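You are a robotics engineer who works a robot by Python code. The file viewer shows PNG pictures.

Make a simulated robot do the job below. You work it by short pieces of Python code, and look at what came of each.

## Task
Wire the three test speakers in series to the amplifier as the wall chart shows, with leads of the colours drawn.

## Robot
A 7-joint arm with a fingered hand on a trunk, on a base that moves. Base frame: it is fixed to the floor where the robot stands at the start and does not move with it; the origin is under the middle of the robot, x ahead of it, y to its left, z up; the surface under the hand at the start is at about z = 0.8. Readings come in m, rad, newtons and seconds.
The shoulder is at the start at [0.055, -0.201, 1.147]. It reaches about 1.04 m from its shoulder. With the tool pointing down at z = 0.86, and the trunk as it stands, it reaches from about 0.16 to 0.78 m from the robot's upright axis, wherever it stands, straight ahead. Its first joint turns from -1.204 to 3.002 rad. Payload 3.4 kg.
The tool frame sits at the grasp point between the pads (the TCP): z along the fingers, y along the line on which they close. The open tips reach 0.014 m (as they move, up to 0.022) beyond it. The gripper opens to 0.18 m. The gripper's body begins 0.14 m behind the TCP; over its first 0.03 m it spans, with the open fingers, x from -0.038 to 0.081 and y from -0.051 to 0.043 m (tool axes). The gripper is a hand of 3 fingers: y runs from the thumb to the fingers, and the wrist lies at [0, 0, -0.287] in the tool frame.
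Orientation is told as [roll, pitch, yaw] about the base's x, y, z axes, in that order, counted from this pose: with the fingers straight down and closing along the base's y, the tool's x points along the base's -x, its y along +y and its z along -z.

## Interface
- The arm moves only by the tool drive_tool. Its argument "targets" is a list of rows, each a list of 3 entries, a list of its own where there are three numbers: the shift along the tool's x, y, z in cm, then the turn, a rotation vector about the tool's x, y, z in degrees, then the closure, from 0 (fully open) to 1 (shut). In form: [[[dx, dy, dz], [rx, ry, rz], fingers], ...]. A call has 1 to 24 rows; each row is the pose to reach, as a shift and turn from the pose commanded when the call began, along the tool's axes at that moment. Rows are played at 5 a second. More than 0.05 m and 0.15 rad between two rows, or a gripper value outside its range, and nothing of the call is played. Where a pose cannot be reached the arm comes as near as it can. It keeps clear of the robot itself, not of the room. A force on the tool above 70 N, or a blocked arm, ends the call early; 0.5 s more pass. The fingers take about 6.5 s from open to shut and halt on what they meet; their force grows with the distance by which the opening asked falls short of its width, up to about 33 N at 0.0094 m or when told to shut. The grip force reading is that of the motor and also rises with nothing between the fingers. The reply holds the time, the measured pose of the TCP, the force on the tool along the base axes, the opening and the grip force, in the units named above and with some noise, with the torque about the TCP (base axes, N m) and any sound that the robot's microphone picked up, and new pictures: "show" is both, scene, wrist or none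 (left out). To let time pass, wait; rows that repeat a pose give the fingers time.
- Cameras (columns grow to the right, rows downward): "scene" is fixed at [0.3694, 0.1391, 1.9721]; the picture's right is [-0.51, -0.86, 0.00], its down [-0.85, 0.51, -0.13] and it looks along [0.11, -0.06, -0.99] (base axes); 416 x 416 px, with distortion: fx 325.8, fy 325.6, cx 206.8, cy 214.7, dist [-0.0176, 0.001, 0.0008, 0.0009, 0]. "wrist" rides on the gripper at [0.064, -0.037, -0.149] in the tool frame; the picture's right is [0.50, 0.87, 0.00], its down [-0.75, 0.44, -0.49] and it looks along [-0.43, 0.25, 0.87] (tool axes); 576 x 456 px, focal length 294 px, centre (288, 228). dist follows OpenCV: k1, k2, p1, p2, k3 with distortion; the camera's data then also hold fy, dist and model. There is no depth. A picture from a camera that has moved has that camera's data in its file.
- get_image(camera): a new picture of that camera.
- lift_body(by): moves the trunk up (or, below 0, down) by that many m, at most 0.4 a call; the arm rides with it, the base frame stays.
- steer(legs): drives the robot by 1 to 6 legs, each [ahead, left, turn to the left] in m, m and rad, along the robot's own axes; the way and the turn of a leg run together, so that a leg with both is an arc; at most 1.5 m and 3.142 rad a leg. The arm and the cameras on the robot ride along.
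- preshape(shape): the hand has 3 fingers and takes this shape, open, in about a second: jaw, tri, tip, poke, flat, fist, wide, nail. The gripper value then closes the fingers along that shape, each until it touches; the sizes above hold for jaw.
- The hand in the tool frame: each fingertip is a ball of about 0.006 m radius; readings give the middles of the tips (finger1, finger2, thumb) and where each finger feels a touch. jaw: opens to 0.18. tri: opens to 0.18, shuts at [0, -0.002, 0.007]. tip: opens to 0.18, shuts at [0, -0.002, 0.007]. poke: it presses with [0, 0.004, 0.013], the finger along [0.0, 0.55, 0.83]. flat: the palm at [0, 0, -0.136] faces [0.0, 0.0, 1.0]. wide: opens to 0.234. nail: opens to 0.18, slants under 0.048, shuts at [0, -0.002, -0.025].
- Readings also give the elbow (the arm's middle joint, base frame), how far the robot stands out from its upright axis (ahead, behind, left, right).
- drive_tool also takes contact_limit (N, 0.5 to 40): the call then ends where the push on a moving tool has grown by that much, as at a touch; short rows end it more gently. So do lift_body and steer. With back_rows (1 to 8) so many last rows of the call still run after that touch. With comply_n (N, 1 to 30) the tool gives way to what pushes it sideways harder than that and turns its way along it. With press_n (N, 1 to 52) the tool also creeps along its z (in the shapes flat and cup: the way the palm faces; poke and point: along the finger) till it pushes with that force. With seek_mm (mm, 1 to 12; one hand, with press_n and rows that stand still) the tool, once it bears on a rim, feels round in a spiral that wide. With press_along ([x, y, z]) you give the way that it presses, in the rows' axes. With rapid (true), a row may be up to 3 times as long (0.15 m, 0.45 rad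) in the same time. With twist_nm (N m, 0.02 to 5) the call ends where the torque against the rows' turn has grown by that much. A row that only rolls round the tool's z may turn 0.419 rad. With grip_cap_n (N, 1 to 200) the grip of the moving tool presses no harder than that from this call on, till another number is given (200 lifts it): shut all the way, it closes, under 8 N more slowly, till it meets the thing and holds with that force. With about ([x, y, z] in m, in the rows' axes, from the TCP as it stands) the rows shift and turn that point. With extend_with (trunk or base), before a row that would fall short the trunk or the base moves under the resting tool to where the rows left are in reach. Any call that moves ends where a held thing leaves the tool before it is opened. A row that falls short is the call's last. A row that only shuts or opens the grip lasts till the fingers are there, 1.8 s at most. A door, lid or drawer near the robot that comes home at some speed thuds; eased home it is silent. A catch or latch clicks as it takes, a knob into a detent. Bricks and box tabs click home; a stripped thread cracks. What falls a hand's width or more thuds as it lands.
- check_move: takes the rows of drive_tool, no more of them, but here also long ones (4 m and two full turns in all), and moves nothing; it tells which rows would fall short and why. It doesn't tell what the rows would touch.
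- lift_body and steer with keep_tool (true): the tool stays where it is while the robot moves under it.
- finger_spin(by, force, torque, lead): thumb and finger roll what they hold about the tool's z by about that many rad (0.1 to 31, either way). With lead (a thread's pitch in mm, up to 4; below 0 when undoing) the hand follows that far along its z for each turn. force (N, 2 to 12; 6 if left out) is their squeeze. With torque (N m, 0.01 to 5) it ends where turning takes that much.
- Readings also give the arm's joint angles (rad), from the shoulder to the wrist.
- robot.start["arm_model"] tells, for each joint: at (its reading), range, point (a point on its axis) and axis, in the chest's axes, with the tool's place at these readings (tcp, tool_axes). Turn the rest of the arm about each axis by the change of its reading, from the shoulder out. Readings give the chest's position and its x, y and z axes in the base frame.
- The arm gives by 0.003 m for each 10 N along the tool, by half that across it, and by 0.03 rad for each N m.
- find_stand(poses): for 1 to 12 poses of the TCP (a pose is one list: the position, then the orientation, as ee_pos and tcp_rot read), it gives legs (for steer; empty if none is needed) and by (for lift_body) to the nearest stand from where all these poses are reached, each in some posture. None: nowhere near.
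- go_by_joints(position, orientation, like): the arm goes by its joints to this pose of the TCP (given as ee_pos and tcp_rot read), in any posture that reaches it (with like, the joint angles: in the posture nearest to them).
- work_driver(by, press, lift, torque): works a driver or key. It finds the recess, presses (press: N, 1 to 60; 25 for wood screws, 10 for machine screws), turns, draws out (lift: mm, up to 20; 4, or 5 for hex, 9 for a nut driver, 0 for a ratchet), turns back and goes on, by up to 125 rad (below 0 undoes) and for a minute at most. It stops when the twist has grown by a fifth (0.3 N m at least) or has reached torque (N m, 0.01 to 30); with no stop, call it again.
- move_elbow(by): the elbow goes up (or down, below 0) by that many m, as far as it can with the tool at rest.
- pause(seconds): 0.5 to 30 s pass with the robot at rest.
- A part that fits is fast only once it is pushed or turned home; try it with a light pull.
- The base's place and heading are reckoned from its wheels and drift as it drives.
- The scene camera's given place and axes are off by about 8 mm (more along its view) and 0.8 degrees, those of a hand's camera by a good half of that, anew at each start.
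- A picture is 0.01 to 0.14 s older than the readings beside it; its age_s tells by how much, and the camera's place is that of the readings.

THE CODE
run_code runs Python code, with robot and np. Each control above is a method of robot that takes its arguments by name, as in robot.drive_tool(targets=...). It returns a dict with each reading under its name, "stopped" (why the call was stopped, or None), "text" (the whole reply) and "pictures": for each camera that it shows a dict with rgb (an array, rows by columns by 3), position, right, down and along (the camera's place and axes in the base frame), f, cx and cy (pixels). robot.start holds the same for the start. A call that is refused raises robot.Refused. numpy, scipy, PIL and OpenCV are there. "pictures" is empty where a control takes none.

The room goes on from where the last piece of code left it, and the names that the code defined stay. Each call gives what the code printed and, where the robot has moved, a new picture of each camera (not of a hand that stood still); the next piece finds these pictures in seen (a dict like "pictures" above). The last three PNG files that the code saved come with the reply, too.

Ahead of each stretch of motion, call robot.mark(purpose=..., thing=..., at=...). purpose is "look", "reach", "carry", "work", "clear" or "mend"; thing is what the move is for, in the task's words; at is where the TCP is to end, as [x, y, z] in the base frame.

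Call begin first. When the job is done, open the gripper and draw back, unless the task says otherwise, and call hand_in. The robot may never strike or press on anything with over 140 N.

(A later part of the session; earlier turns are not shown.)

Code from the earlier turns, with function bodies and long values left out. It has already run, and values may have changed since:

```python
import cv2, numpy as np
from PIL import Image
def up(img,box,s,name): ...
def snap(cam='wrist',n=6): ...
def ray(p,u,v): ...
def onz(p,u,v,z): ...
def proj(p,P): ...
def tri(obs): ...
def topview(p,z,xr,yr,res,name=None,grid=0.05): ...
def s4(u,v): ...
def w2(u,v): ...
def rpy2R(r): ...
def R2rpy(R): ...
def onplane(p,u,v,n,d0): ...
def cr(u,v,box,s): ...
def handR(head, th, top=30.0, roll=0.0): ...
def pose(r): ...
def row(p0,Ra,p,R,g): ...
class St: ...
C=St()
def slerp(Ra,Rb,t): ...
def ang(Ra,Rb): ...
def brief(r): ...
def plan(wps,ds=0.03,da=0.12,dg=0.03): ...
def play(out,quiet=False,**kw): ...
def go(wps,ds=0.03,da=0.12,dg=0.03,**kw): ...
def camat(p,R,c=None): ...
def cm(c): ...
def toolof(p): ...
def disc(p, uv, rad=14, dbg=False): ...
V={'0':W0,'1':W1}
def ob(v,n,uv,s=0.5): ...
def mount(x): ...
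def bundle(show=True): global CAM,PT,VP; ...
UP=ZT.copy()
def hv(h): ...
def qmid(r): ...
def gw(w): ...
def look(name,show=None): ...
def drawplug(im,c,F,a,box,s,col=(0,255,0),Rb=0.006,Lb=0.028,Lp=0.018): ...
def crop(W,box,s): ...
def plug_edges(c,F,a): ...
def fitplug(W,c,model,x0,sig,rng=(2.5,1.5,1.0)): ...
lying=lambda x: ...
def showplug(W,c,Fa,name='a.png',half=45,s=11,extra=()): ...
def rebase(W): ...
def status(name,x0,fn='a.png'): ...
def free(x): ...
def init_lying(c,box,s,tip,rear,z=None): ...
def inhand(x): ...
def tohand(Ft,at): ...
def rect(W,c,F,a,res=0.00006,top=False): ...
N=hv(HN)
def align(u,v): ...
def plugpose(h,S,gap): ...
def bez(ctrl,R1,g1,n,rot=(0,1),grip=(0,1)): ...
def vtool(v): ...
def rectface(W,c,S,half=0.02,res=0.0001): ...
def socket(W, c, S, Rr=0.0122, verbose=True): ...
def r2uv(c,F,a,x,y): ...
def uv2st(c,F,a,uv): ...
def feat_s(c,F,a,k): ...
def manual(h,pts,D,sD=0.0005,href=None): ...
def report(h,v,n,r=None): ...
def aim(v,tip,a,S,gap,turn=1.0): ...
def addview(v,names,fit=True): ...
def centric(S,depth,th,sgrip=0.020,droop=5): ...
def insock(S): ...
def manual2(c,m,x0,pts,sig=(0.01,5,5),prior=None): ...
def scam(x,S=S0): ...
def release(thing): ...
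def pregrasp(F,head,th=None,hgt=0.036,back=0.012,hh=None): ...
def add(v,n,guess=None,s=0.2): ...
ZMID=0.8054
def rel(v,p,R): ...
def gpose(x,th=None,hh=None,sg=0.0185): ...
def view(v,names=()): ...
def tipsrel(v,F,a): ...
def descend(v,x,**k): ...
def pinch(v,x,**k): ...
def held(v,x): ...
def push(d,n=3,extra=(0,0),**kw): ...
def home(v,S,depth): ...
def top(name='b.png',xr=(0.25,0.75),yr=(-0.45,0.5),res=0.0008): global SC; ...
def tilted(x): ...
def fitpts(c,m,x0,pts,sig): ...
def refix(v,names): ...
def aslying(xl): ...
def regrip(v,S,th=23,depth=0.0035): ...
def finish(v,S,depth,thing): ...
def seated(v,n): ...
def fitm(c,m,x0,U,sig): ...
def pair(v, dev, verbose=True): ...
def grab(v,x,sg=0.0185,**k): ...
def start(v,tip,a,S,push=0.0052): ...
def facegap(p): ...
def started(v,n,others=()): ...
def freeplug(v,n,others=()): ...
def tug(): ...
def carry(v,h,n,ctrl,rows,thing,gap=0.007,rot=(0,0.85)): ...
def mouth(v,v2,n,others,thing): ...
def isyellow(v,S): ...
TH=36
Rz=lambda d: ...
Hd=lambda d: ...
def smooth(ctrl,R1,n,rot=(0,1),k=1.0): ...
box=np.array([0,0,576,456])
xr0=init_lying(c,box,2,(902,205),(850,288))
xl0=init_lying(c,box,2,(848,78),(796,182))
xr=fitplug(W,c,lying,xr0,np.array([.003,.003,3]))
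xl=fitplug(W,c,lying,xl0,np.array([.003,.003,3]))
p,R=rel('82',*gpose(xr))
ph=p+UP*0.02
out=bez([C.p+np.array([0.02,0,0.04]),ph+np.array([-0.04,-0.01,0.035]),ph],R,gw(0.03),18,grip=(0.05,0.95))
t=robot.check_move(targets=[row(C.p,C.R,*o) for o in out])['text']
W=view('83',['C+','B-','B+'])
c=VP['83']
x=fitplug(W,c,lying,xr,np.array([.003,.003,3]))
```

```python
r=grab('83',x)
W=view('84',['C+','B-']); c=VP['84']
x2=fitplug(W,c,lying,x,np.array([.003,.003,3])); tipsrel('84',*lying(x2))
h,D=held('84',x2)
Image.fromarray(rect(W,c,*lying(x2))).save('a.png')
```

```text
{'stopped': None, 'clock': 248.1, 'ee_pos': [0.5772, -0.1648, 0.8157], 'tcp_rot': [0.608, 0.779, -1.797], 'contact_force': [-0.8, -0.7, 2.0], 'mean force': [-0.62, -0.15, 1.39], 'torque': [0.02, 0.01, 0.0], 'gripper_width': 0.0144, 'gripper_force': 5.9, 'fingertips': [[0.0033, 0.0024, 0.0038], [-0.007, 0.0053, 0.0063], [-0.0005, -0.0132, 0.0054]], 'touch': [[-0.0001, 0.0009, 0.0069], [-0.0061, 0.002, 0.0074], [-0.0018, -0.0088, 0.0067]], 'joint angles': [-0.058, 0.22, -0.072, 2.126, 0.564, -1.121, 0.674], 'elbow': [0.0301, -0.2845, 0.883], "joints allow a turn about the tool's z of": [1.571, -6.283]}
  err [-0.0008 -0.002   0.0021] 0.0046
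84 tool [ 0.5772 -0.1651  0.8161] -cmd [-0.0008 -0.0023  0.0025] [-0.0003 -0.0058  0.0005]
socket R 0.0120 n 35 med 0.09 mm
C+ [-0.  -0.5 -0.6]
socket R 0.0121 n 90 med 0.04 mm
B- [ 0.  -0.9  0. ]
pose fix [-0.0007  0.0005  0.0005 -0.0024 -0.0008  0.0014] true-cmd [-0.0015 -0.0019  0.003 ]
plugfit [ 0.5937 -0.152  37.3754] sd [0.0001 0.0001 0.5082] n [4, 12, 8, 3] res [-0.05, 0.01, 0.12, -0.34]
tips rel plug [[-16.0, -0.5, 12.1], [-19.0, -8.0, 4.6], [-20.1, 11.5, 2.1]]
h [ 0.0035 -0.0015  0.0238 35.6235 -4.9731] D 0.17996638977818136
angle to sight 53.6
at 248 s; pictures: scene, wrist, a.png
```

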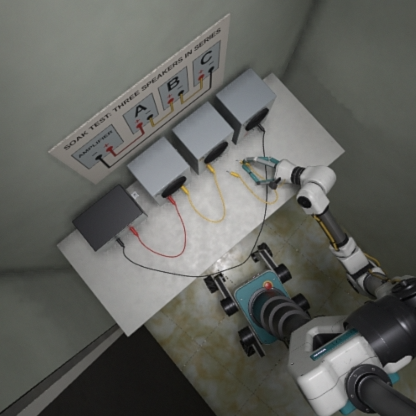

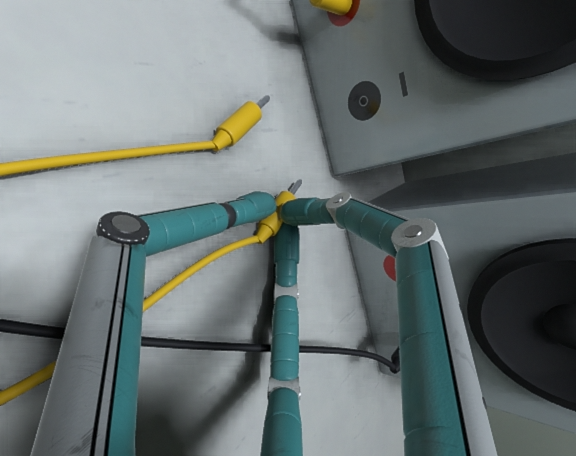

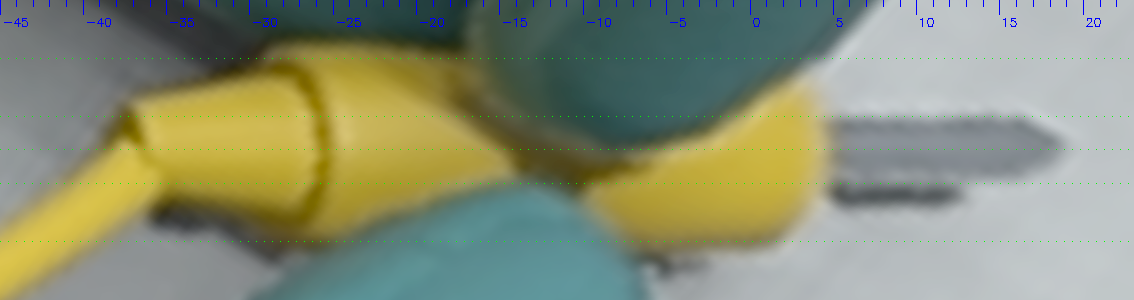

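```python
for i,q in enumerate(C.log):
    if q.get('touch') and 3<q['gripper_force']<7 and q['ee_pos'][2]<0.86 and q['ee_pos'][0]>0.43:
        print(i,q['clock'],q['ee_pos'],q.get('mean force'),q['gripper_width'],q['gripper_force'],(np.array(q['fingertips'])*1000).round(1).tolist())
T=[robot.get_image(camera='wrist') for _ in range(10)]
print(T[0].keys())
try:
    print((np.mean([t['fingertips'] for t in T],0)*1000).round(1),(np.mean([t['touch'] for t in T],0)*1000).round(1),np.mean([t['ee_pos'] for t in T],0))
except Exception as e: print(e)
```

```text
8 26.8 [0.5296, 0.3009, 0.848] None 0.0137 3.3 [[7.0, 3.9, 5.8], [-9.8, 7.2, 6.5], [-0.3, -11.9, 7.2]]
21 58.6 [0.5205, 0.1071, 0.8145] [-0.64, 0.62, 2.65] 0.0144 6.3 [[5.0, 2.5, 3.7], [-9.5, 7.7, 7.1], [-0.3, -10.9, 6.2]]
22 61.1 [0.5578, 0.1357, 0.8504] None 0.0148 3.2 [[7.7, 3.7, 5.2], [-10.0, 7.8, 5.8], [-0.6, -12.0, 6.4]]
23 62.3 [0.565, 0.1341, 0.8486] None 0.0148 3.4 [[7.7, 3.7, 5.2], [-11.2, 6.8, 6.2], [-0.3, -11.6, 7.3]]
24 67.8 [0.5732, 0.1364, 0.8483] [-2.17, -0.65, 0.08] 0.0137 6.8 [[4.5, 3.6, 5.3], [-10.3, 6.2, 6.8], [-0.5, -11.8, 6.3]]
25 69.5 [0.577, 0.1376, 0.8505] [-3.72, -0.28, 1.12] 0.0123 4.9 [[3.5, 1.3, 4.3], [-7.7, 6.2, 5.8], [-0.4, -10.1, 5.7]]
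34 95.8 [0.5206, 0.3586, 0.8474] None 0.015 6.4 [[8.9, 4.9, 6.5], [-9.7, 6.3, 5.9], [0.3, -13.6, 7.3]]
35 96.8 [0.5298, 0.3613, 0.8484] None 0.015 6.2 [[8.9, 4.9, 6.5], [-9.7, 6.3, 5.9], [0.3, -13.6, 7.3]]
36 98.9 [0.5385, 0.3646, 0.8472] [-2.89, -1.08, 0.05] 0.0161 5.9 [[9.2, 5.0, 5.1], [-9.9, 5.2, 5.4], [0.3, -13.6, 7.3]]
45 122.1 [0.6308, -0.2786, 0.8475] None 0.01 3.5 [[7.7, 4.3, 6.1], [-9.2, 6.9, 6.5], [0.1, -11.7, 7.3]]
46 123.1 [0.6353, -0.2802, 0.8449] None 0.01 3.7 [[7.7, 4.3, 6.1], [-9.2, 6.9, 6.5], [0.1, -11.7, 7.3]]
49 129.3 [0.6326, -0.2805, 0.8165] [0.37, -0.14, 1.17] 0.0137 4.6 [[5.3, 3.2, 5.0], [-8.9, 6.8, 6.1], [0.5, -11.4, 6.6]]
50 131.5 [0.6282, -0.2802, 0.8492] None 0.0117 3.1 [[4.6, 2.5, 5.8], [-11.0, 5.3, 7.0], [-0.5, -12.1, 6.9]]
51 132.6 [0.635, -0.2813, 0.8493] None 0.0125 6.0 [[2.6, 2.2, 5.0], [-10.0, 5.2, 6.1], [0.0, -11.7, 5.9]]
52 134.2 [0.6391, -0.2808, 0.8511] None 0.0111 3.4 [[4.0, 3.0, 4.9], [-10.4, 6.0, 7.2], [-0.2, -12.9, 7.4]]
60 154.8 [0.533, 0.0241, 0.8165] [-0.56, -0.64, 3.17] 0.0164 5.9 [[5.8, 3.0, 5.2], [-9.4, 6.6, 6.3], [0.5, -12.4, 5.8]]
61 160.2 [0.5684, 0.0763, 0.8471] None 0.0143 3.3 [[7.4, 4.3, 4.9], [-9.7, 7.0, 7.5], [-0.3, -13.7, 6.8]]
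62 161.4 [0.5753, 0.0748, 0.85] None 0.0134 3.1 [[6.4, 2.3, 4.4], [-10.9, 5.8, 7.2], [-0.3, -13.7, 6.8]]
63 162.9 [0.5825, 0.0753, 0.8487] None 0.014 6.0 [[4.9, 2.9, 5.4], [-10.2, 4.8, 6.4], [-0.3, -13.7, 6.8]]
70 176.9 [0.5742, 0.0436, 0.8151] [0.25, 1.26, 5.9] 0.0151 6.7 [[5.0, 3.4, 5.2], [-8.0, 6.2, 5.4], [0.4, -13.5, 6.0]]
71 179.7 [0.5898, -0.0448, 0.8459] None 0.0163 3.6 [[8.1, 4.1, 4.9], [-10.6, 4.9, 7.1], [0.3, -13.4, 5.7]]
72 180.9 [0.5954, -0.0443, 0.8509] None 0.0176 3.2 [[8.1, 4.1, 4.9], [-9.6, 5.0, 6.2], [0.2, -15.1, 6.3]]
73 182.5 [0.6032, -0.0426, 0.8497] None 0.018 4.9 [[8.1, 4.1, 4.9], [-8.5, 3.8, 5.9], [0.2, -15.1, 6.3]]
93 248.1 [0.5772, -0.1648, 0.8157] [-0.62, -0.15, 1.39] 0.0144 5.9 [[3.3, 2.4, 3.8], [-7.0, 5.3, 6.3], [-0.5, -13.2, 5.4]]
dict_keys(['stopped', 'text', 'taken', 'pictures'])
'fingertips'
at 248 s; pictures: none, as the robot has not moved
```

```python
ims=[]
for k,v in V.items():
    q=v['r']
    if q['clock'] in (58.6,129.3,154.8,176.9,248.1) or (q['clock']<26 and q.get('touch')):
        print(k,q['clock'],q.get('touch'),q['fingertips'],'cmd z',v['cmd'][0][2], vtool(k)[0][2] if k in VP else None,q.get('mean force'))
        im=crop(v,np.array([255,175,315,255]),6); im=(255*(im/255.)**0.7).astype(np.uint8); cv2.putText(im,k,(5,25),0,.8,(255,0,0),2); ims.append(im)
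while len(ims)%4: ims.append(ims[0]*0)
Image.fromarray(np.vstack([np.hstack(ims[i:i+4]) for i in range(0,len(ims),4)])).save('a.png')
```

```text
4 12.3 [None, None, [-0.0036, -0.0175, 0.0146]] [[0.0148, 0.0091, 0.0069], [-0.0153, 0.0091, 0.0063], [-0.0004, -0.017, 0.0063]] cmd z 0.819 0.8180150184906005 None
5 16.8 [None, None, [-0.0015, -0.0058, 0.0075]] [[0.0056, -0.0005, 0.0057], [-0.0004, 0.0078, 0.0069], [0.0003, -0.0104, 0.0062]] cmd z 0.8173999999999999 0.8181619928363991 [0.07, -0.19, 3.55]
7 21.6 [[0.0032, 0.0011, 0.0099], [-0.008, 0.0036, 0.007], [-0.0033, -0.0089, 0.0078]] [[0.0052, 0.0029, 0.0051], [-0.0094, 0.0074, 0.0065], [0.0005, -0.012, 0.0053]] cmd z 0.8158401419071112 0.8158897691087773 [-0.6, -0.43, 2.17]
8 23.2 [None, [-0.009, 0.0011, 0.008], [-0.0035, -0.0087, 0.0073]] [[0.007, 0.0039, 0.0058], [-0.0108, 0.0061, 0.0066], [-0.0003, -0.0119, 0.0072]] cmd z 0.8398401419071112 0.8385575657533197 None
22 58.6 [[0.0016, 0.0011, 0.0071], [-0.0084, 0.0029, 0.0072], [-0.003, -0.009, 0.0083]] [[0.005, 0.0025, 0.0037], [-0.0095, 0.0077, 0.0071], [-0.0003, -0.0109, 0.0062]] cmd z 0.8161030428095927 0.8150757200246416 [-0.64, 0.62, 2.65]
46 129.3 [[0.0007, 0.0002, 0.008], [-0.0085, 0.0022, 0.0071], [-0.0031, -0.0089, 0.0082]] [[0.0053, 0.0032, 0.005], [-0.0089, 0.0068, 0.0061], [0.0005, -0.0114, 0.0066]] cmd z 0.8138127890016414 0.815611136440882 [0.37, -0.14, 1.17]
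54 154.8 [[0.0053, 0.001, 0.0104], [-0.0082, 0.0022, 0.0056], [-0.003, -0.0102, 0.0091]] [[0.0058, 0.003, 0.0052], [-0.0094, 0.0066, 0.0063], [0.0005, -0.0124, 0.0058]] cmd z 0.8141044769534886 0.815583191209118 [-0.56, -0.64, 3.17]
61 176.9 [[0.0011, 0.0003, 0.0068], [-0.0054, 0.0021, 0.0068], [-0.0027, -0.0117, 0.0102]] [[0.005, 0.0034, 0.0052], [-0.008, 0.0062, 0.0054], [0.0004, -0.0135, 0.006]] cmd z 0.8117876719578832 0.8154184063895109 [0.25, 1.26, 5.9]
84 248.1 [[-0.0001, 0.0009, 0.0069], [-0.0061, 0.002, 0.0074], [-0.0018, -0.0088, 0.0067]] [[0.0033, 0.0024, 0.0038], [-0.007, 0.0053, 0.0063], [-0.0005, -0.0132, 0.0054]] cmd z 0.8135920143811971 0.8166132879549333 [-0.62, -0.15, 1.39]
at 248 s; pictures: a.png
```

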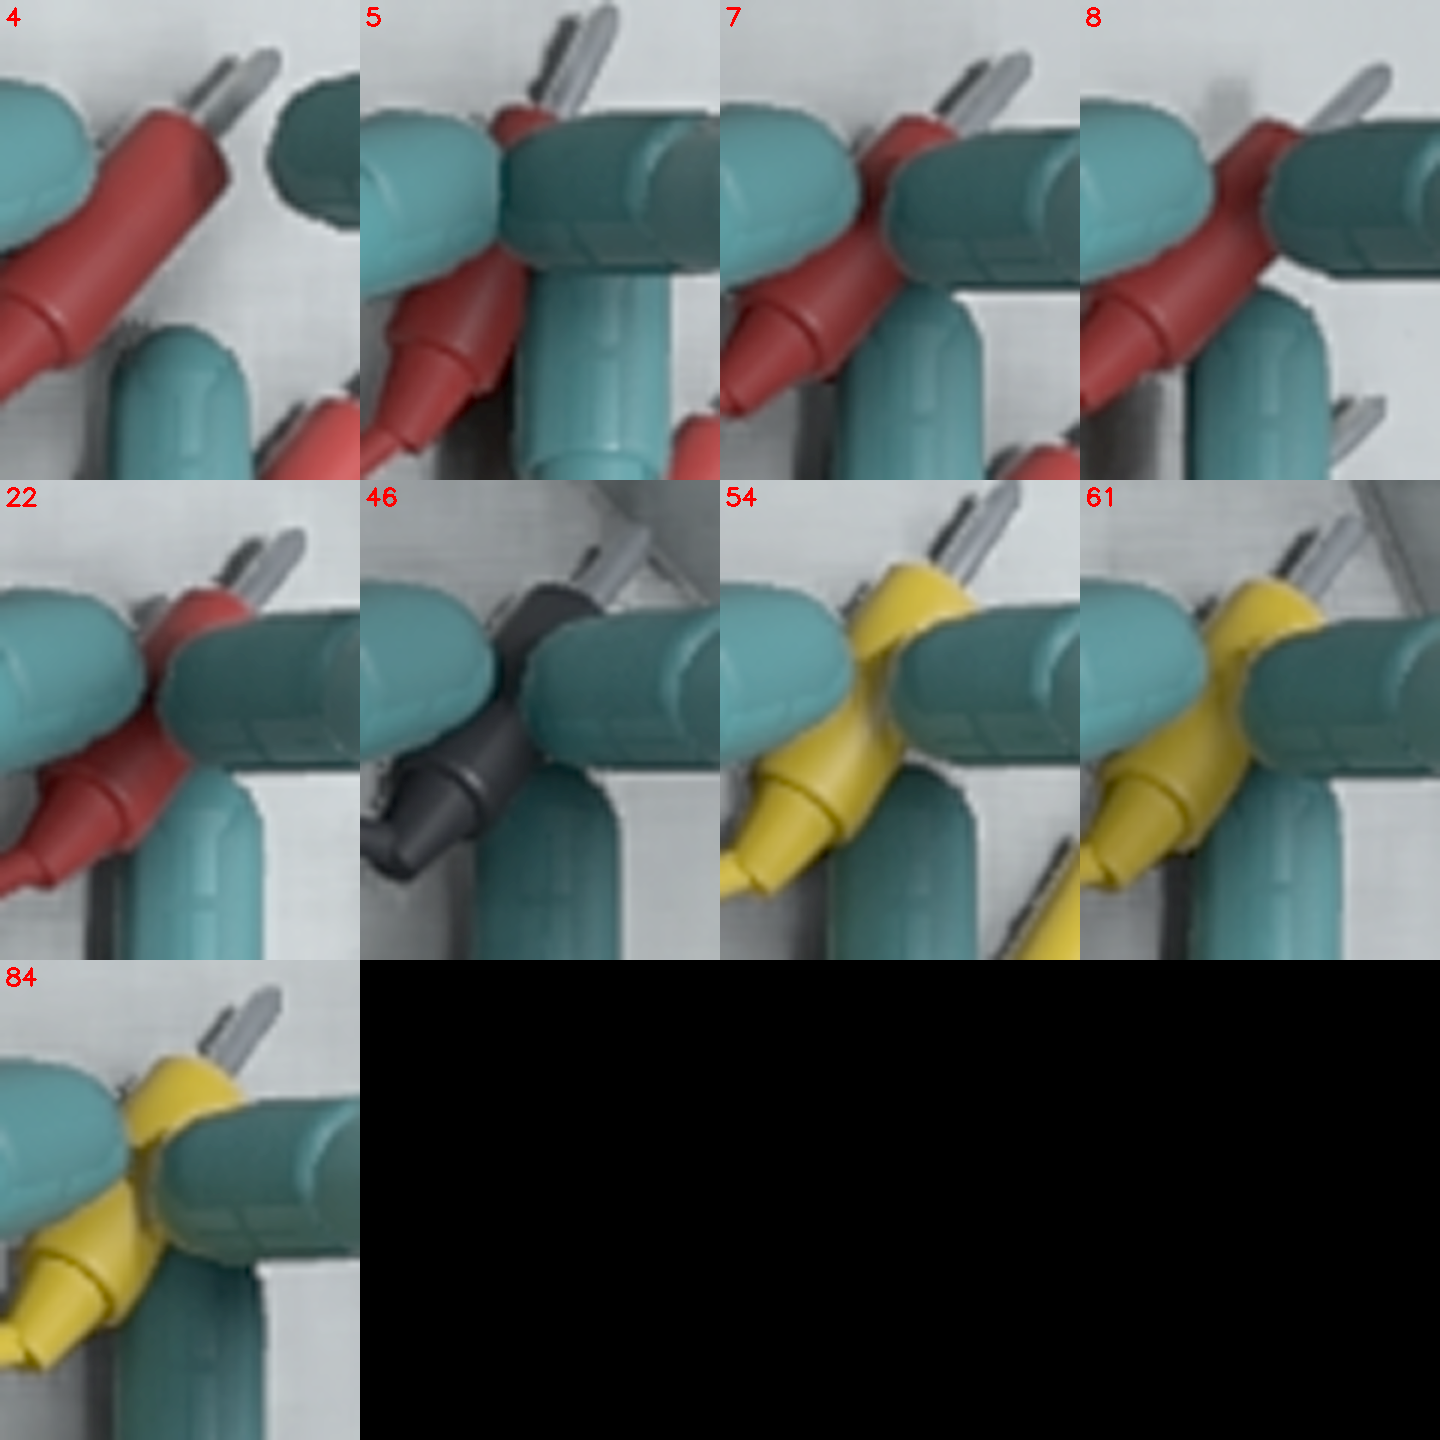

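```python
p1,R1=rel('84',*plugpose(h,PT['C+'],0.007)); print(p1)
robot.mark(purpose='carry',thing='second yellow lead, plug for speaker C +',at=list(p1))
ps=C.p.copy()
r=go([(ps+UP*0.004,None,None,1),(ps+UP*0.010,None,None,1)])
W=view('85',['B-']); c=VP['85']
im=crop(W,np.array([255,175,315,255]),6); im=(255*(im/255.)**0.7).astype(np.uint8); Image.fromarray(im).save('c.png')
Image.fromarray(np.vstack([rect(V[u],CAM,*inhand(h)) for u in ('84','85')])).save('a.png')
```

```text
[ 0.6201 -0.2199  0.8477]
{'stopped': None, 'clock': 249.1, 'ee_pos': [0.578, -0.1638, 0.8237], 'tcp_rot': [0.606, 0.778, -1.801], 'contact_force': [-0.3, -0.6, -0.2], 'torque': [0.02, -0.03, -0.02], 'gripper_width': 0.0151, 'gripper_force': 6.3, 'fingertips': [[0.0029, 0.002, 0.0047], [-0.0076, 0.0047, 0.0058], [-0.0005, -0.0132, 0.0054]], 'touch': [[-0.0006, 0.0011, 0.0063], [-0.0068, 0.0004, 0.0059], [-0.0028, -0.009, 0.007]], 'joint angles': [-0.049, 0.222, -0.073, 2.14, 0.56, -1.141, 0.689], 'elbow': [0.0335, -0.2845, 0.8817], "joints allow a turn about the tool's z of": [1.571, -6.283]}
  err [ 0.     -0.001   0.0001] 0.0042
85 tool [ 0.5781 -0.1642  0.8236] -cmd [ 0.0002 -0.0015  0.    ] [-0.0011 -0.0019  0.001 ]
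socket R 0.0121 n 90 med 0.03 mm
B- [-0.  -0.9 -0.4]
pose fix [-0.0001  0.0008  0.0003  0.0001 -0.0001  0.0004] true-cmd [ 0.0001 -0.0007  0.0003]
angle to sight 53.6
angle to sight 53.6
at 249 s; pictures: scene, wrist, c.png, a.png
```

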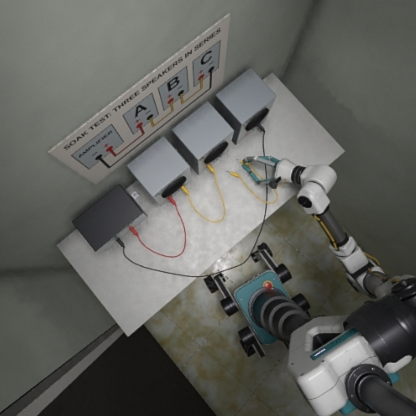

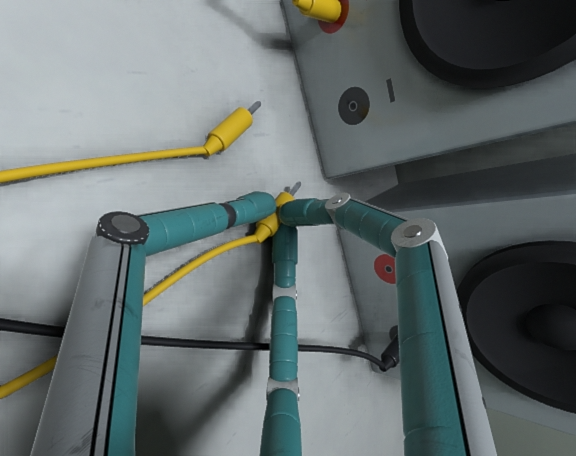

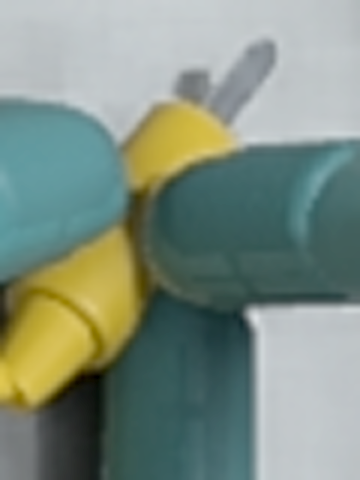

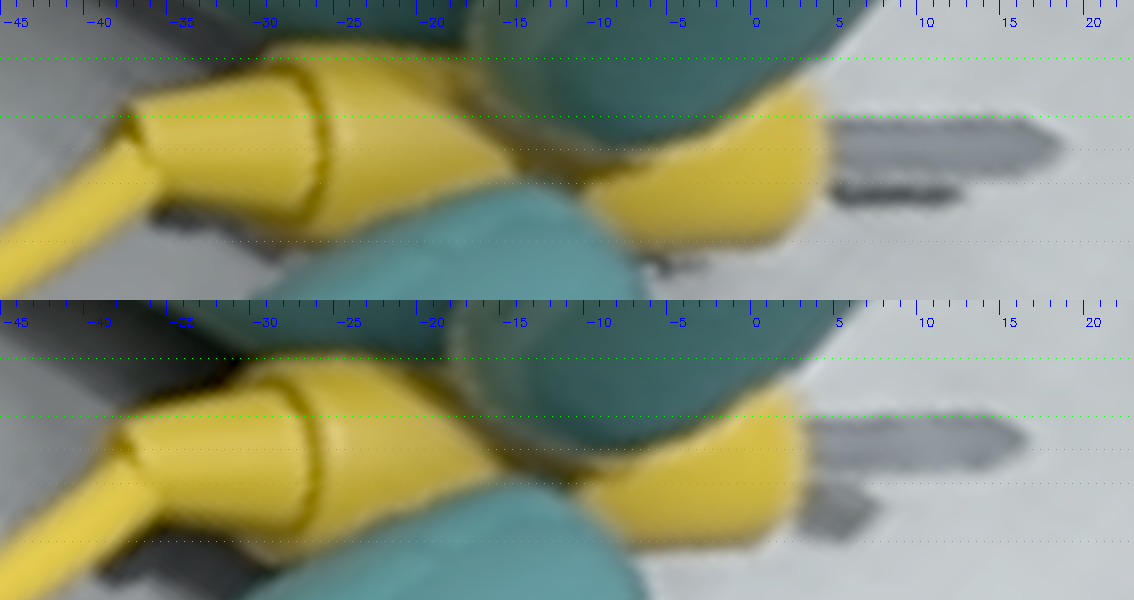

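```python
r=robot.pause(seconds=1.0); C.last=r; print(r['clock'],r['gripper_force'],r['gripper_width'],r['fingertips'],r.get('touch'))
W=view('86',['B-']); c=VP['86']
Image.fromarray(np.vstack([rect(V[u],CAM,*inhand(h)) for u in ('84','85','86')])).save('a.png')
```

```text
250.1 5.7 0.0135 [[0.0022, 0.0017, 0.0037], [-0.0089, 0.005, 0.0073], [-0.0005, -0.0132, 0.0054]] [None, [-0.0079, 0.0008, 0.007], [-0.0036, -0.0097, 0.0079]]
86 tool [ 0.5765 -0.1635  0.824 ] -cmd [-0.0014 -0.0007  0.0004] [-0.0001 -0.0043  0.0008]
socket R 0.0121 n 90 med 0.04 mm
B- [ 0.   0.2 -0.5]
pose fix [ 0.0002 -0.0001  0.0003  0.0002 -0.0001 -0.0001] true-cmd [-0.0012 -0.0008  0.0008]
angle to sight 53.6
angle to sight 53.6
angle to sight 53.6
at 250 s; pictures: scene, wrist, a.png
```

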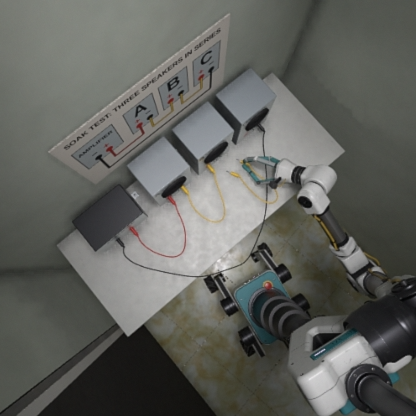

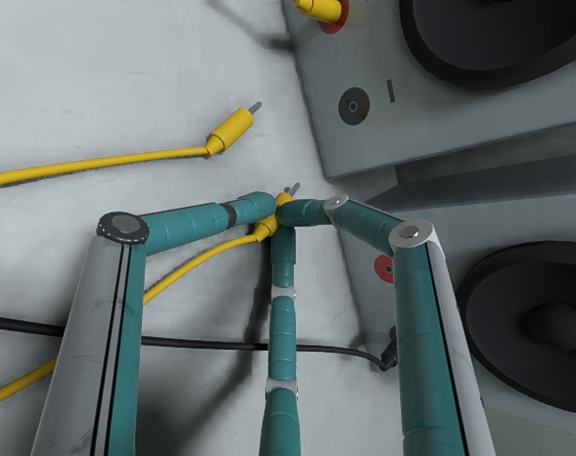

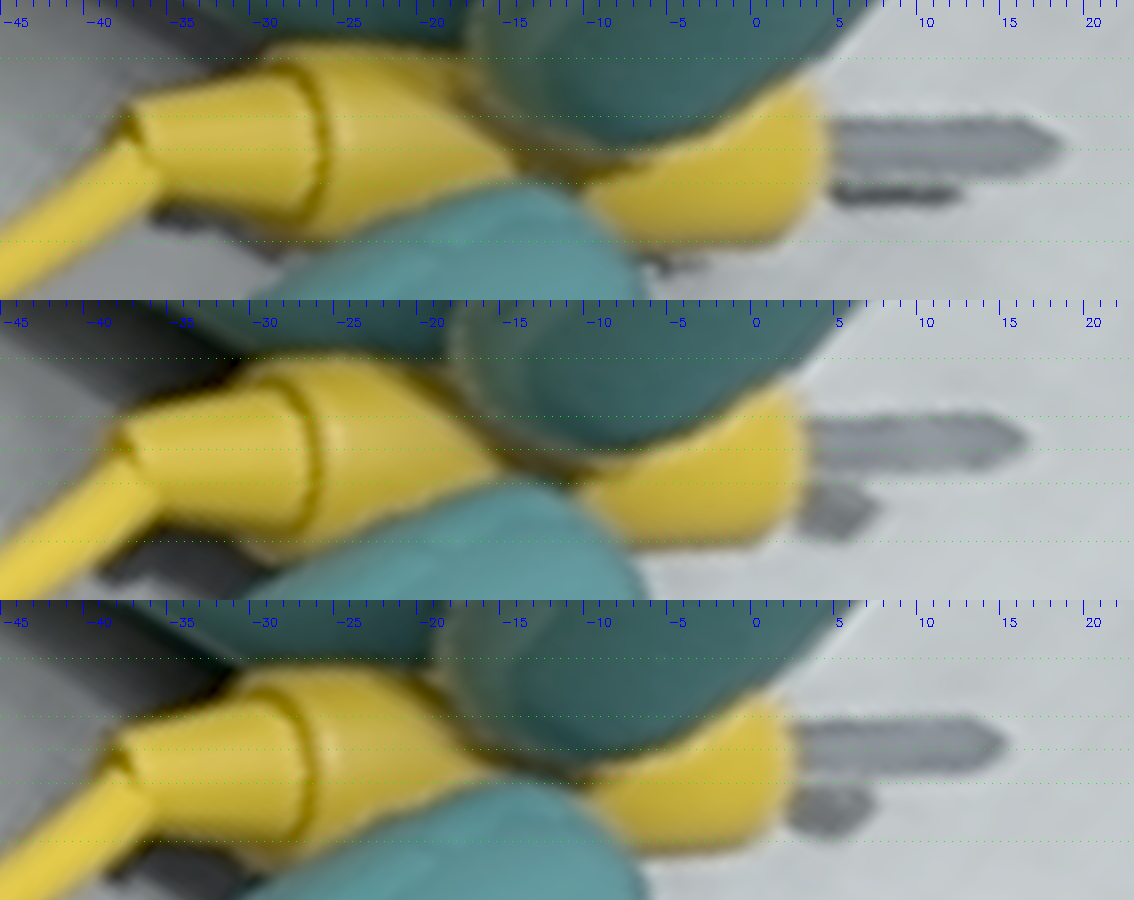

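```python
robot.mark(purpose='mend',thing='second yellow lead, plug for speaker C +',at=list(ps))
r=go([(ps+UP*0.0045,None,None,1),(ps+UP*0.004,None,gw(0.023),1),(None,None,None,1)])
W=view('87',['B-']); c=VP['87']
x=fitplug(W,c,lying,x2,np.array([.003,.003,3])); tipsrel('87',*lying(x))
Image.fromarray(rect(W,c,*lying(x))).save('a.png')
print(rel('87',*gpose(x))[0],ps,ZMID)
```

```text
{'stopped': None, 'clock': 251.7, 'ee_pos': [0.5773, -0.1643, 0.8193], 'tcp_rot': [0.608, 0.778, -1.801], 'contact_force': [-0.3, 0.1, -0.1], 'torque': [0.0, -0.01, 0.01], 'gripper_width': 0.0225, 'gripper_force': 0.1, 'fingertips': [[0.0146, 0.0091, 0.0068], [-0.0143, 0.0092, 0.0073], [0.0002, -0.0171, 0.0074]], 'joint angles': [-0.056, 0.22, -0.073, 2.133, 0.562, -1.127, 0.681], 'elbow': [0.031, -0.2845, 0.8829], "joints allow a turn about the tool's z of": [1.571, -6.283]}
  err [-0.0007 -0.0015  0.0017] 0.0059
87 tool [ 0.5774 -0.1633  0.8185] -cmd [-0.0005 -0.0006  0.0009] [-0.0018 -0.0036 -0.0007]
socket R 0.0120 n 90 med 0.04 mm
B- [ 0.   0.1 -0.1]
pose fix [ 0.0001 -0.0001  0.0001  0.     -0.     -0.0001] true-cmd [-0.0005 -0.0007  0.001 ]
plugfit [ 0.5942 -0.1523 33.826 ] sd [0.0001 0.0001 0.2189] n [21, 12, 9, 3] res [0.06, 0.03, 0.04, -0.17]
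tips rel plug [[-4.5, -0.9, 23.0], [-19.1, -15.1, 2.4], [-18.6, 14.9, 1.8]]
angle to sight 52.7
[ 0.5779 -0.1629  0.814 ] [ 0.578  -0.1628  0.8136] 0.8054
at 252 s; pictures: scene, wrist, a.png
```

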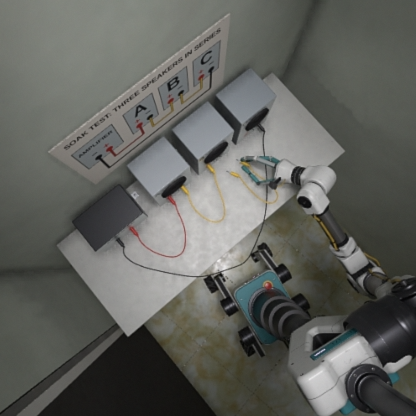

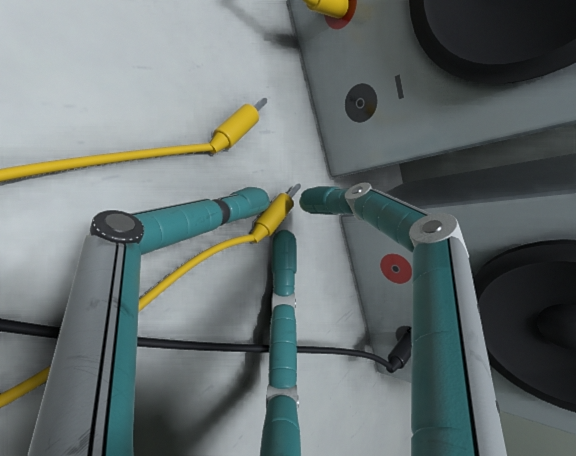

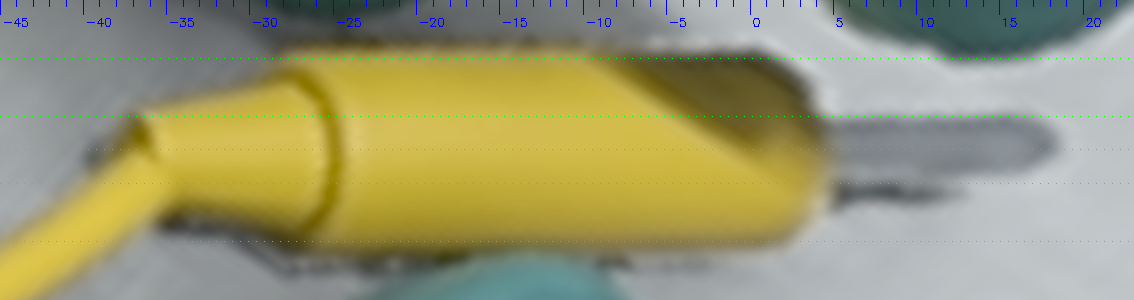

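```python
p,R=rel('87',*gpose(x)); p=p-UP*0.0024
r=go([(p+UP*0.0025,R,gw(0.019),2),(p,R,gw(0.011),2),(None,None,None,3)],grip_cap_n=6)
W=view('88',['B-']); c=VP['88']
x2=fitplug(W,c,lying,x,np.array([.003,.003,3])); tipsrel('88',*lying(x2))
h,D=held('88',x2)
Image.fromarray(rect(W,c,*lying(x2))).save('a.png')
def pinchpics(ks):
    ims=[]
    for k in ks:
        im=crop(V[k],np.array([255,175,315,255]),6); im=(255*(im/255.)**0.7).astype(np.uint8); cv2.putText(im,k,(5,25),0,.8,(255,0,0),2); ims.append(im)
    Image.fromarray(np.hstack(ims)).save('c.png')
pinchpics(['54','61','84','88'])
```

```text
{'stopped': None, 'clock': 253.7, 'ee_pos': [0.5755, -0.1636, 0.8158], 'tcp_rot': [0.6, 0.774, -1.777], 'contact_force': [-1.2, 0.7, 3.3], 'mean force': [-0.53, 0.18, 2.4], 'torque': [0.02, -0.02, 0.01], 'gripper_width': 0.0134, 'gripper_force': 6.0, 'fingertips': [[0.0046, 0.0031, 0.0049], [-0.0095, 0.0079, 0.0068], [0.0, -0.0111, 0.0062]], 'touch': [[0.0012, 0.0011, 0.008], [-0.0085, 0.003, 0.0063], [-0.0035, -0.0101, 0.008]], 'joint angles': [-0.047, 0.239, -0.075, 2.119, 0.597, -1.131, 0.661], 'elbow': [0.0328, -0.2877, 0.8833], "joints allow a turn about the tool's z of": [1.745, -6.283]}
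  err [-0.0024 -0.0007  0.0042] 0.0039
88 tool [ 0.5767 -0.1636  0.8151] -cmd [-0.0012 -0.0007  0.0035] [-0.0034 -0.0025 -0.0004]
socket R 0.0121 n 90 med 0.04 mm
B- [-0.  -1.  -0.1]
pose fix [-0.0002  0.0009  0.0001 -0.0001 -0.0001  0.0005] true-cmd [-0.0014  0.0002  0.0037]
plugfit [ 0.5943 -0.1519 35.3453] sd [0.0002 0.0001 0.5973] n [2, 11, 6, 3] res [-0.08, 0.05, 0.11, -0.23]
tips rel plug [[-13.6, 0.9, 11.2], [-18.1, -10.2, 2.2], [-18.8, 11.0, 1.5]]
h [ 0.0045  0.0009  0.0225 36.1094 -1.4724] D 0.17917880145506984
angle to sight 52.4
at 254 s; pictures: scene, wrist, a.png, c.png
```

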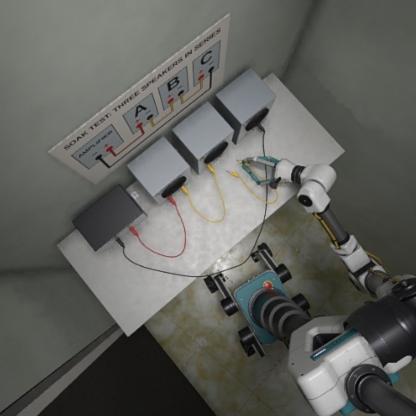

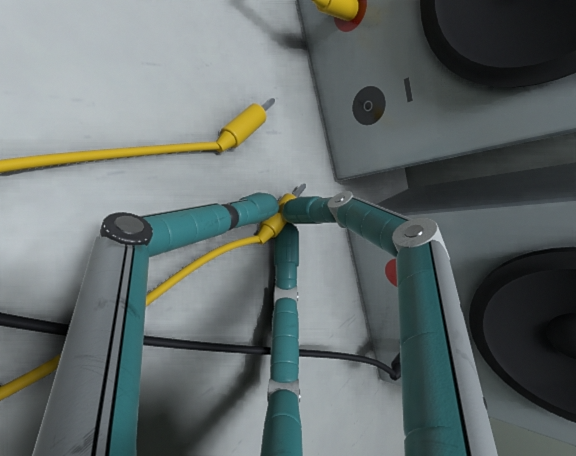

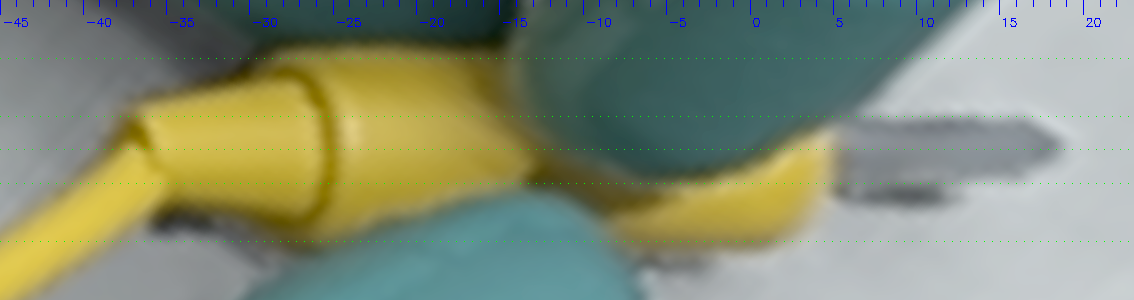

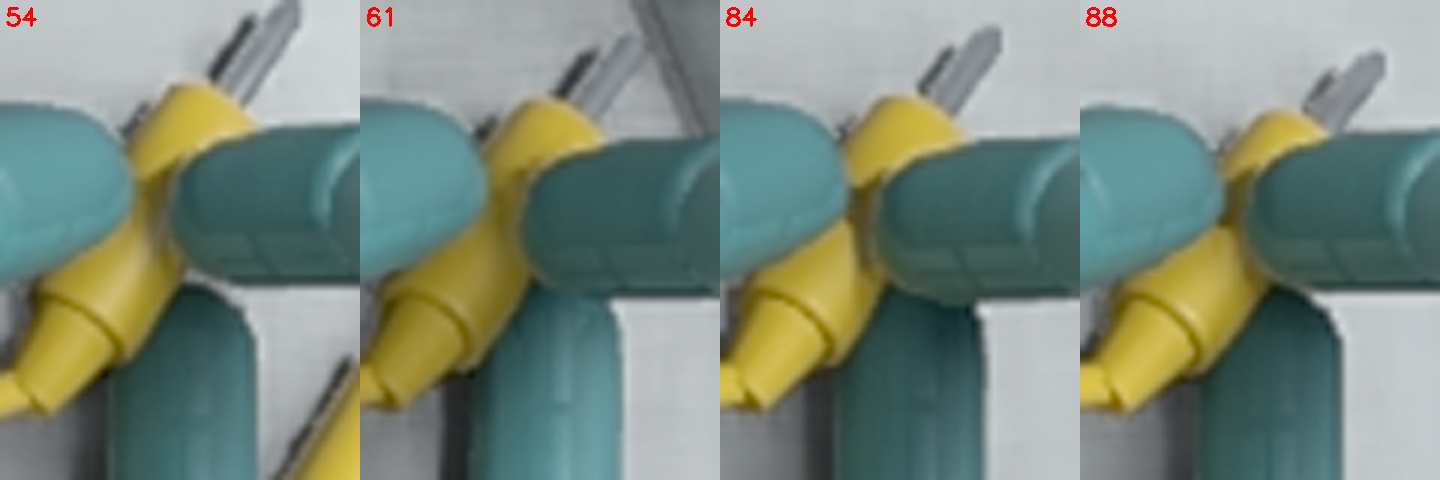

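```python
thing='second yellow lead, plug for speaker C +'
r=carry('88',h,'C+',lambda p0,p1:[p0+np.array([0.003,-0.015,0.02]),p1-N*0.025],10,thing)
W=view('89',['C+','B-'])
Image.fromarray(np.vstack([rect(V[u],CAM,*inhand(h)) for u in ('88','89')])).save('a.png')
report(h,'89','C+')
```

```text
{'stopped': None, 'clock': 256.5, 'ee_pos': [0.6182, -0.2219, 0.8477], 'tcp_rot': [0.599, 0.772, -2.227], 'contact_force': [0.3, 0.3, 0.2], 'torque': [0.0, 0.01, -0.03], 'gripper_width': 0.0156, 'gripper_force': 3.1, 'fingertips': [[0.007, 0.0033, 0.0062], [-0.0106, 0.0055, 0.0067], [0.0004, -0.013, 0.0056]], 'touch': [None, [-0.0086, 0.0018, 0.0081], [-0.0033, -0.0096, 0.0065]], 'joint angles': [0.023, 0.007, -0.051, 2.098, 0.082, -1.155, 0.963], 'elbow': [0.0563, -0.2014, 0.8734], "joints allow a turn about the tool's z of": [0.698, -6.109]}
  err [-0.0022 -0.0011  0.0013] 0.0067
89 tool [ 0.6178 -0.2214  0.8478] -cmd [-0.0026 -0.0006  0.0014] [-0.0053 -0.0004 -0.0028]
socket R 0.0121 n 88 med 0.05 mm
C+ [ 0.  -0.5 -1.1]
socket R 0.0120 n 28 med 0.04 mm
B- [ 0.  -0.4 -0.9]
pose fix [ 0.0001  0.0004  0.0009 -0.0005 -0.0003  0.0009] true-cmd [-0.0025 -0.0002  0.0022]
angle to sight 52.4
angle to sight 52.4
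socket R 0.0121 n 88 med 0.07 mm
tip-socket (in,left,up) mm [-8.1 -0.2 -0.7] axis yaw,pitch [-0.1 -0. ]
fingers rel plug [[-11.2, 2.1, 12.2], [-19.4, -8.6, 0.7], [-19.6, 12.9, 1.1]]
at 257 s; pictures: scene, wrist, a.png
```

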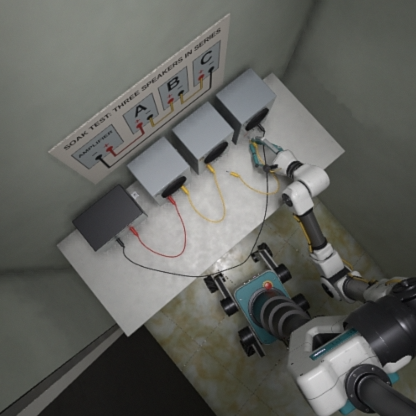

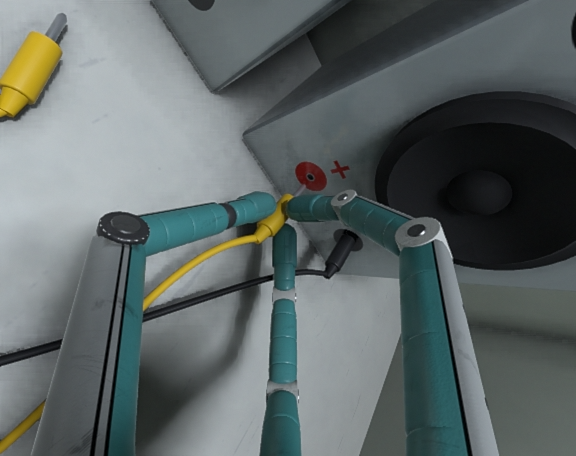

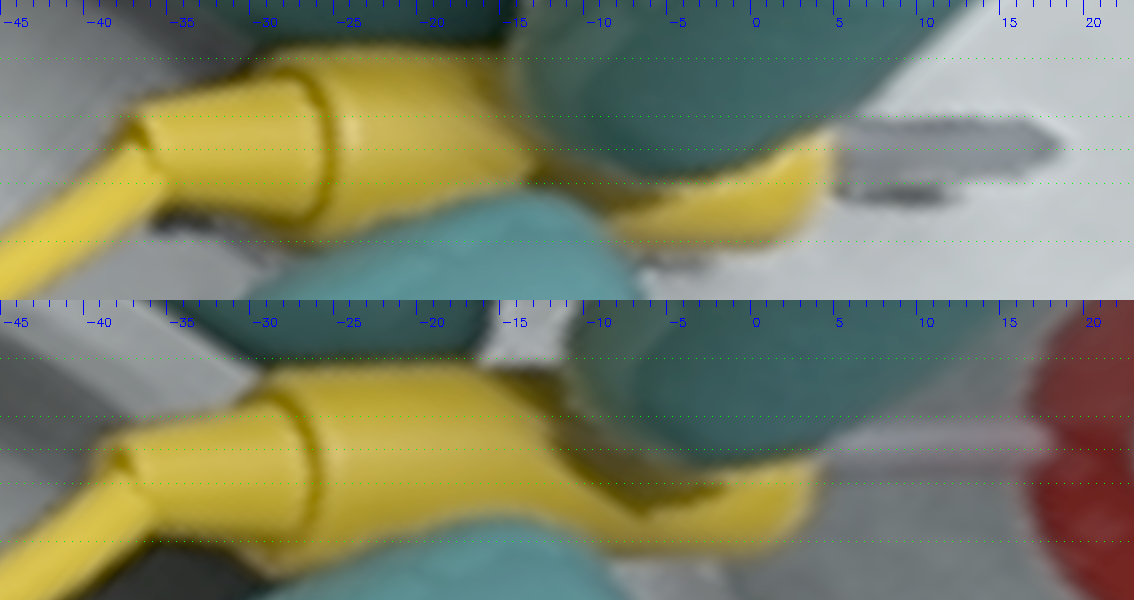

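```python
h=manual(h,[('crease',319,171),('e',400,66),('e',470,64),('e',700,257),('c',900,150),('c',1020,145),('tip',1059,143),('front',824,155)],0.1785)
tip,a,S=report(h,'89','C+')
im=rect(W,CAM,*inhand(h)); 
im2=np.clip((im.astype(float)-70)*3,0,255).astype(np.uint8)
Image.fromarray(np.vstack([im,im2])).save('a.png')
try: pair('89','C')
except Exception as e: print(e)
Image.fromarray(crop(W,np.array([270,150,350,230]),10)).save('c.png')
```

```text
h [ 0.0046  0.0002  0.0214 38.8128 -0.6599] res [-0.6  0.1 -0.1 -0.   0.1 -0.1 -0.5  1.1 -0.2  0.5  0.1]
socket R 0.0121 n 88 med 0.07 mm
tip-socket (in,left,up) mm [-8.9  0.2  0.9] axis yaw,pitch [-0.9  2.7]
fingers rel plug [[-9.9, 1.1, 11.9], [-18.5, -9.6, 0.7], [-18.9, 11.9, 1.4]]
angle to sight 54.4
89 C shift [-1.6  0.8  1.4] res [-0.06  0.03  0.07 -0.04]
at 257 s; pictures: a.png, c.png
```

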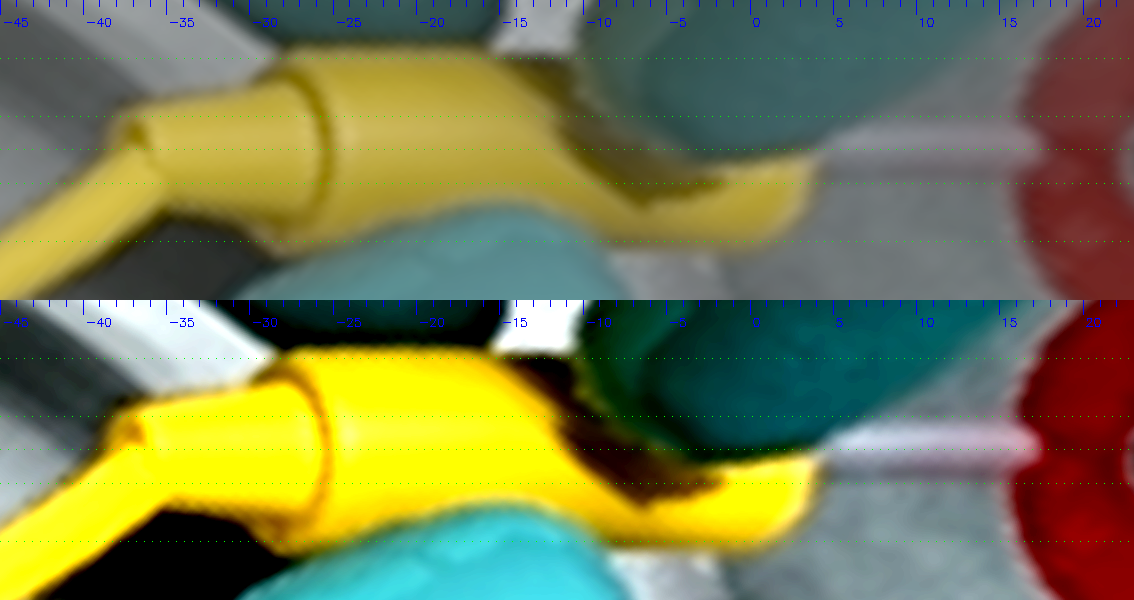

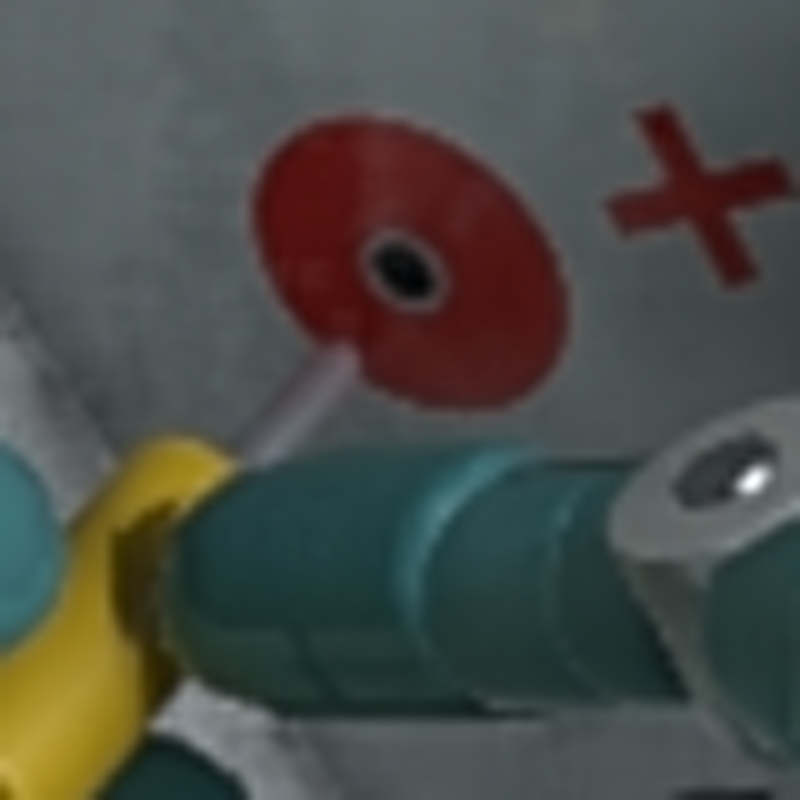

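```python
for k in V:
    if k in VP and 'r' in V[k]:
        e=V[k]['r']['ee_pos']
        if e[0]>0.56 and e[1]<-0.15:
            try: pair(k,'C')
            except Exception as ex: pass
```

```text
41 C shift [ 0.2 -0.1 -0.2] res [-0.03  0.02  0.04 -0.02]
42 C shift [ 0.4 -0.2 -0.3] res [-0.06  0.03  0.07 -0.04]
43 C shift [ 0.2 -0.1 -0. ] res [-0.04  0.02  0.04 -0.03]
44 C shift [ 0.3 -0.1 -0.1] res [-0.04  0.03  0.05 -0.03]
45 C shift [ 0.2 -0.  -0.2] res [-0.02  0.01  0.02 -0.02]
46 C shift [ 0.1  0.  -0.1] res [-0.02  0.01  0.02 -0.02]
47 C shift [ 0.1 -0.  -0.1] res [-0.01  0.01  0.01 -0.01]
48 C shift [-0.1  0.   0.1] res [-0.03  0.02  0.04 -0.02]
49 C shift [-0.1  0.   0.1] res [ 0.01 -0.   -0.01  0.  ]
50 C shift [-0.3  0.1  0.3] res [-0.04  0.02  0.05 -0.03]
51 C shift [-0.2  0.   0.1] res [-0.1   0.06  0.12 -0.07]
52 C shift [-0.8  0.3  0.7] res [-0.03  0.02  0.03 -0.02]
83 C shift [-1.5  0.7  0.7] res [-0.05  0.01  0.05 -0.01]
85 C shift [-0.9  1.1  0.1] res [ 0. -0. -0.  0.]
86 C shift [-2.   1.2  0.5] res [-0.01  0.    0.01 -0.  ]
87 C shift [-1.9  1.7  0.5] res [ 0.04 -0.01 -0.04  0.01]
89 C shift [-1.6  0.8  1.4] res [-0.06  0.03  0.07 -0.04]
at 257 s; pictures: none, as the robot has not moved
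```

```python
Pp,Pm=pair('89','C'); d=0.6*(Pp-PT['C+']); PT['C+']=PT['C+']+d; PT['C-']=PT['C-']+d
mouth('89','90','C+',[],thing)
Image.fromarray(crop(V['90'],np.array([270,150,350,230]),10)).save('c.png')
```

```text
89 C shift [-1.6  0.8  1.4] res [-0.06  0.03  0.07 -0.04]
socket R 0.0120 n 88 med 0.06 mm
tip-socket (in,left,up) mm [-7.9 -0.3  0.1] axis yaw,pitch [-0.9  2.7]
fingers rel plug [[-9.9, 1.1, 11.9], [-18.5, -9.6, 0.7], [-18.9, 11.9, 1.4]]
None 2.4 0.0153 [None, [-0.0081, 0.0028, 0.007], [-0.0035, -0.0092, 0.0071]]
90 tool [ 0.6256 -0.2213  0.8483] -cmd [-0.0013 -0.0013  0.0002] [-0.0029 -0.0026 -0.0014]
socket R 0.0119 n 68 med 0.05 mm
C+ [-0.   0.1 -1.8]
pose fix [ 0.0008 -0.0003  0.0009  0.     -0.0003 -0.0001] true-cmd [-0.0005 -0.0017  0.0012]
90 C shift [ 0.8 -0.4 -0.9] res [-0.05  0.03  0.06 -0.04]
socket R 0.0119 n 69 med 0.05 mm
tip-socket (in,left,up) mm [-0.  -1.8 -0.9] axis yaw,pitch [0.  0.1]
fingers rel plug [[-9.9, 1.1, 11.9], [-18.5, -9.6, 0.7], [-18.9, 11.9, 1.4]]
angle to sight 54.4
angle to sight 54.4
at 258 s; pictures: scene, wrist, a.png, c.png
```

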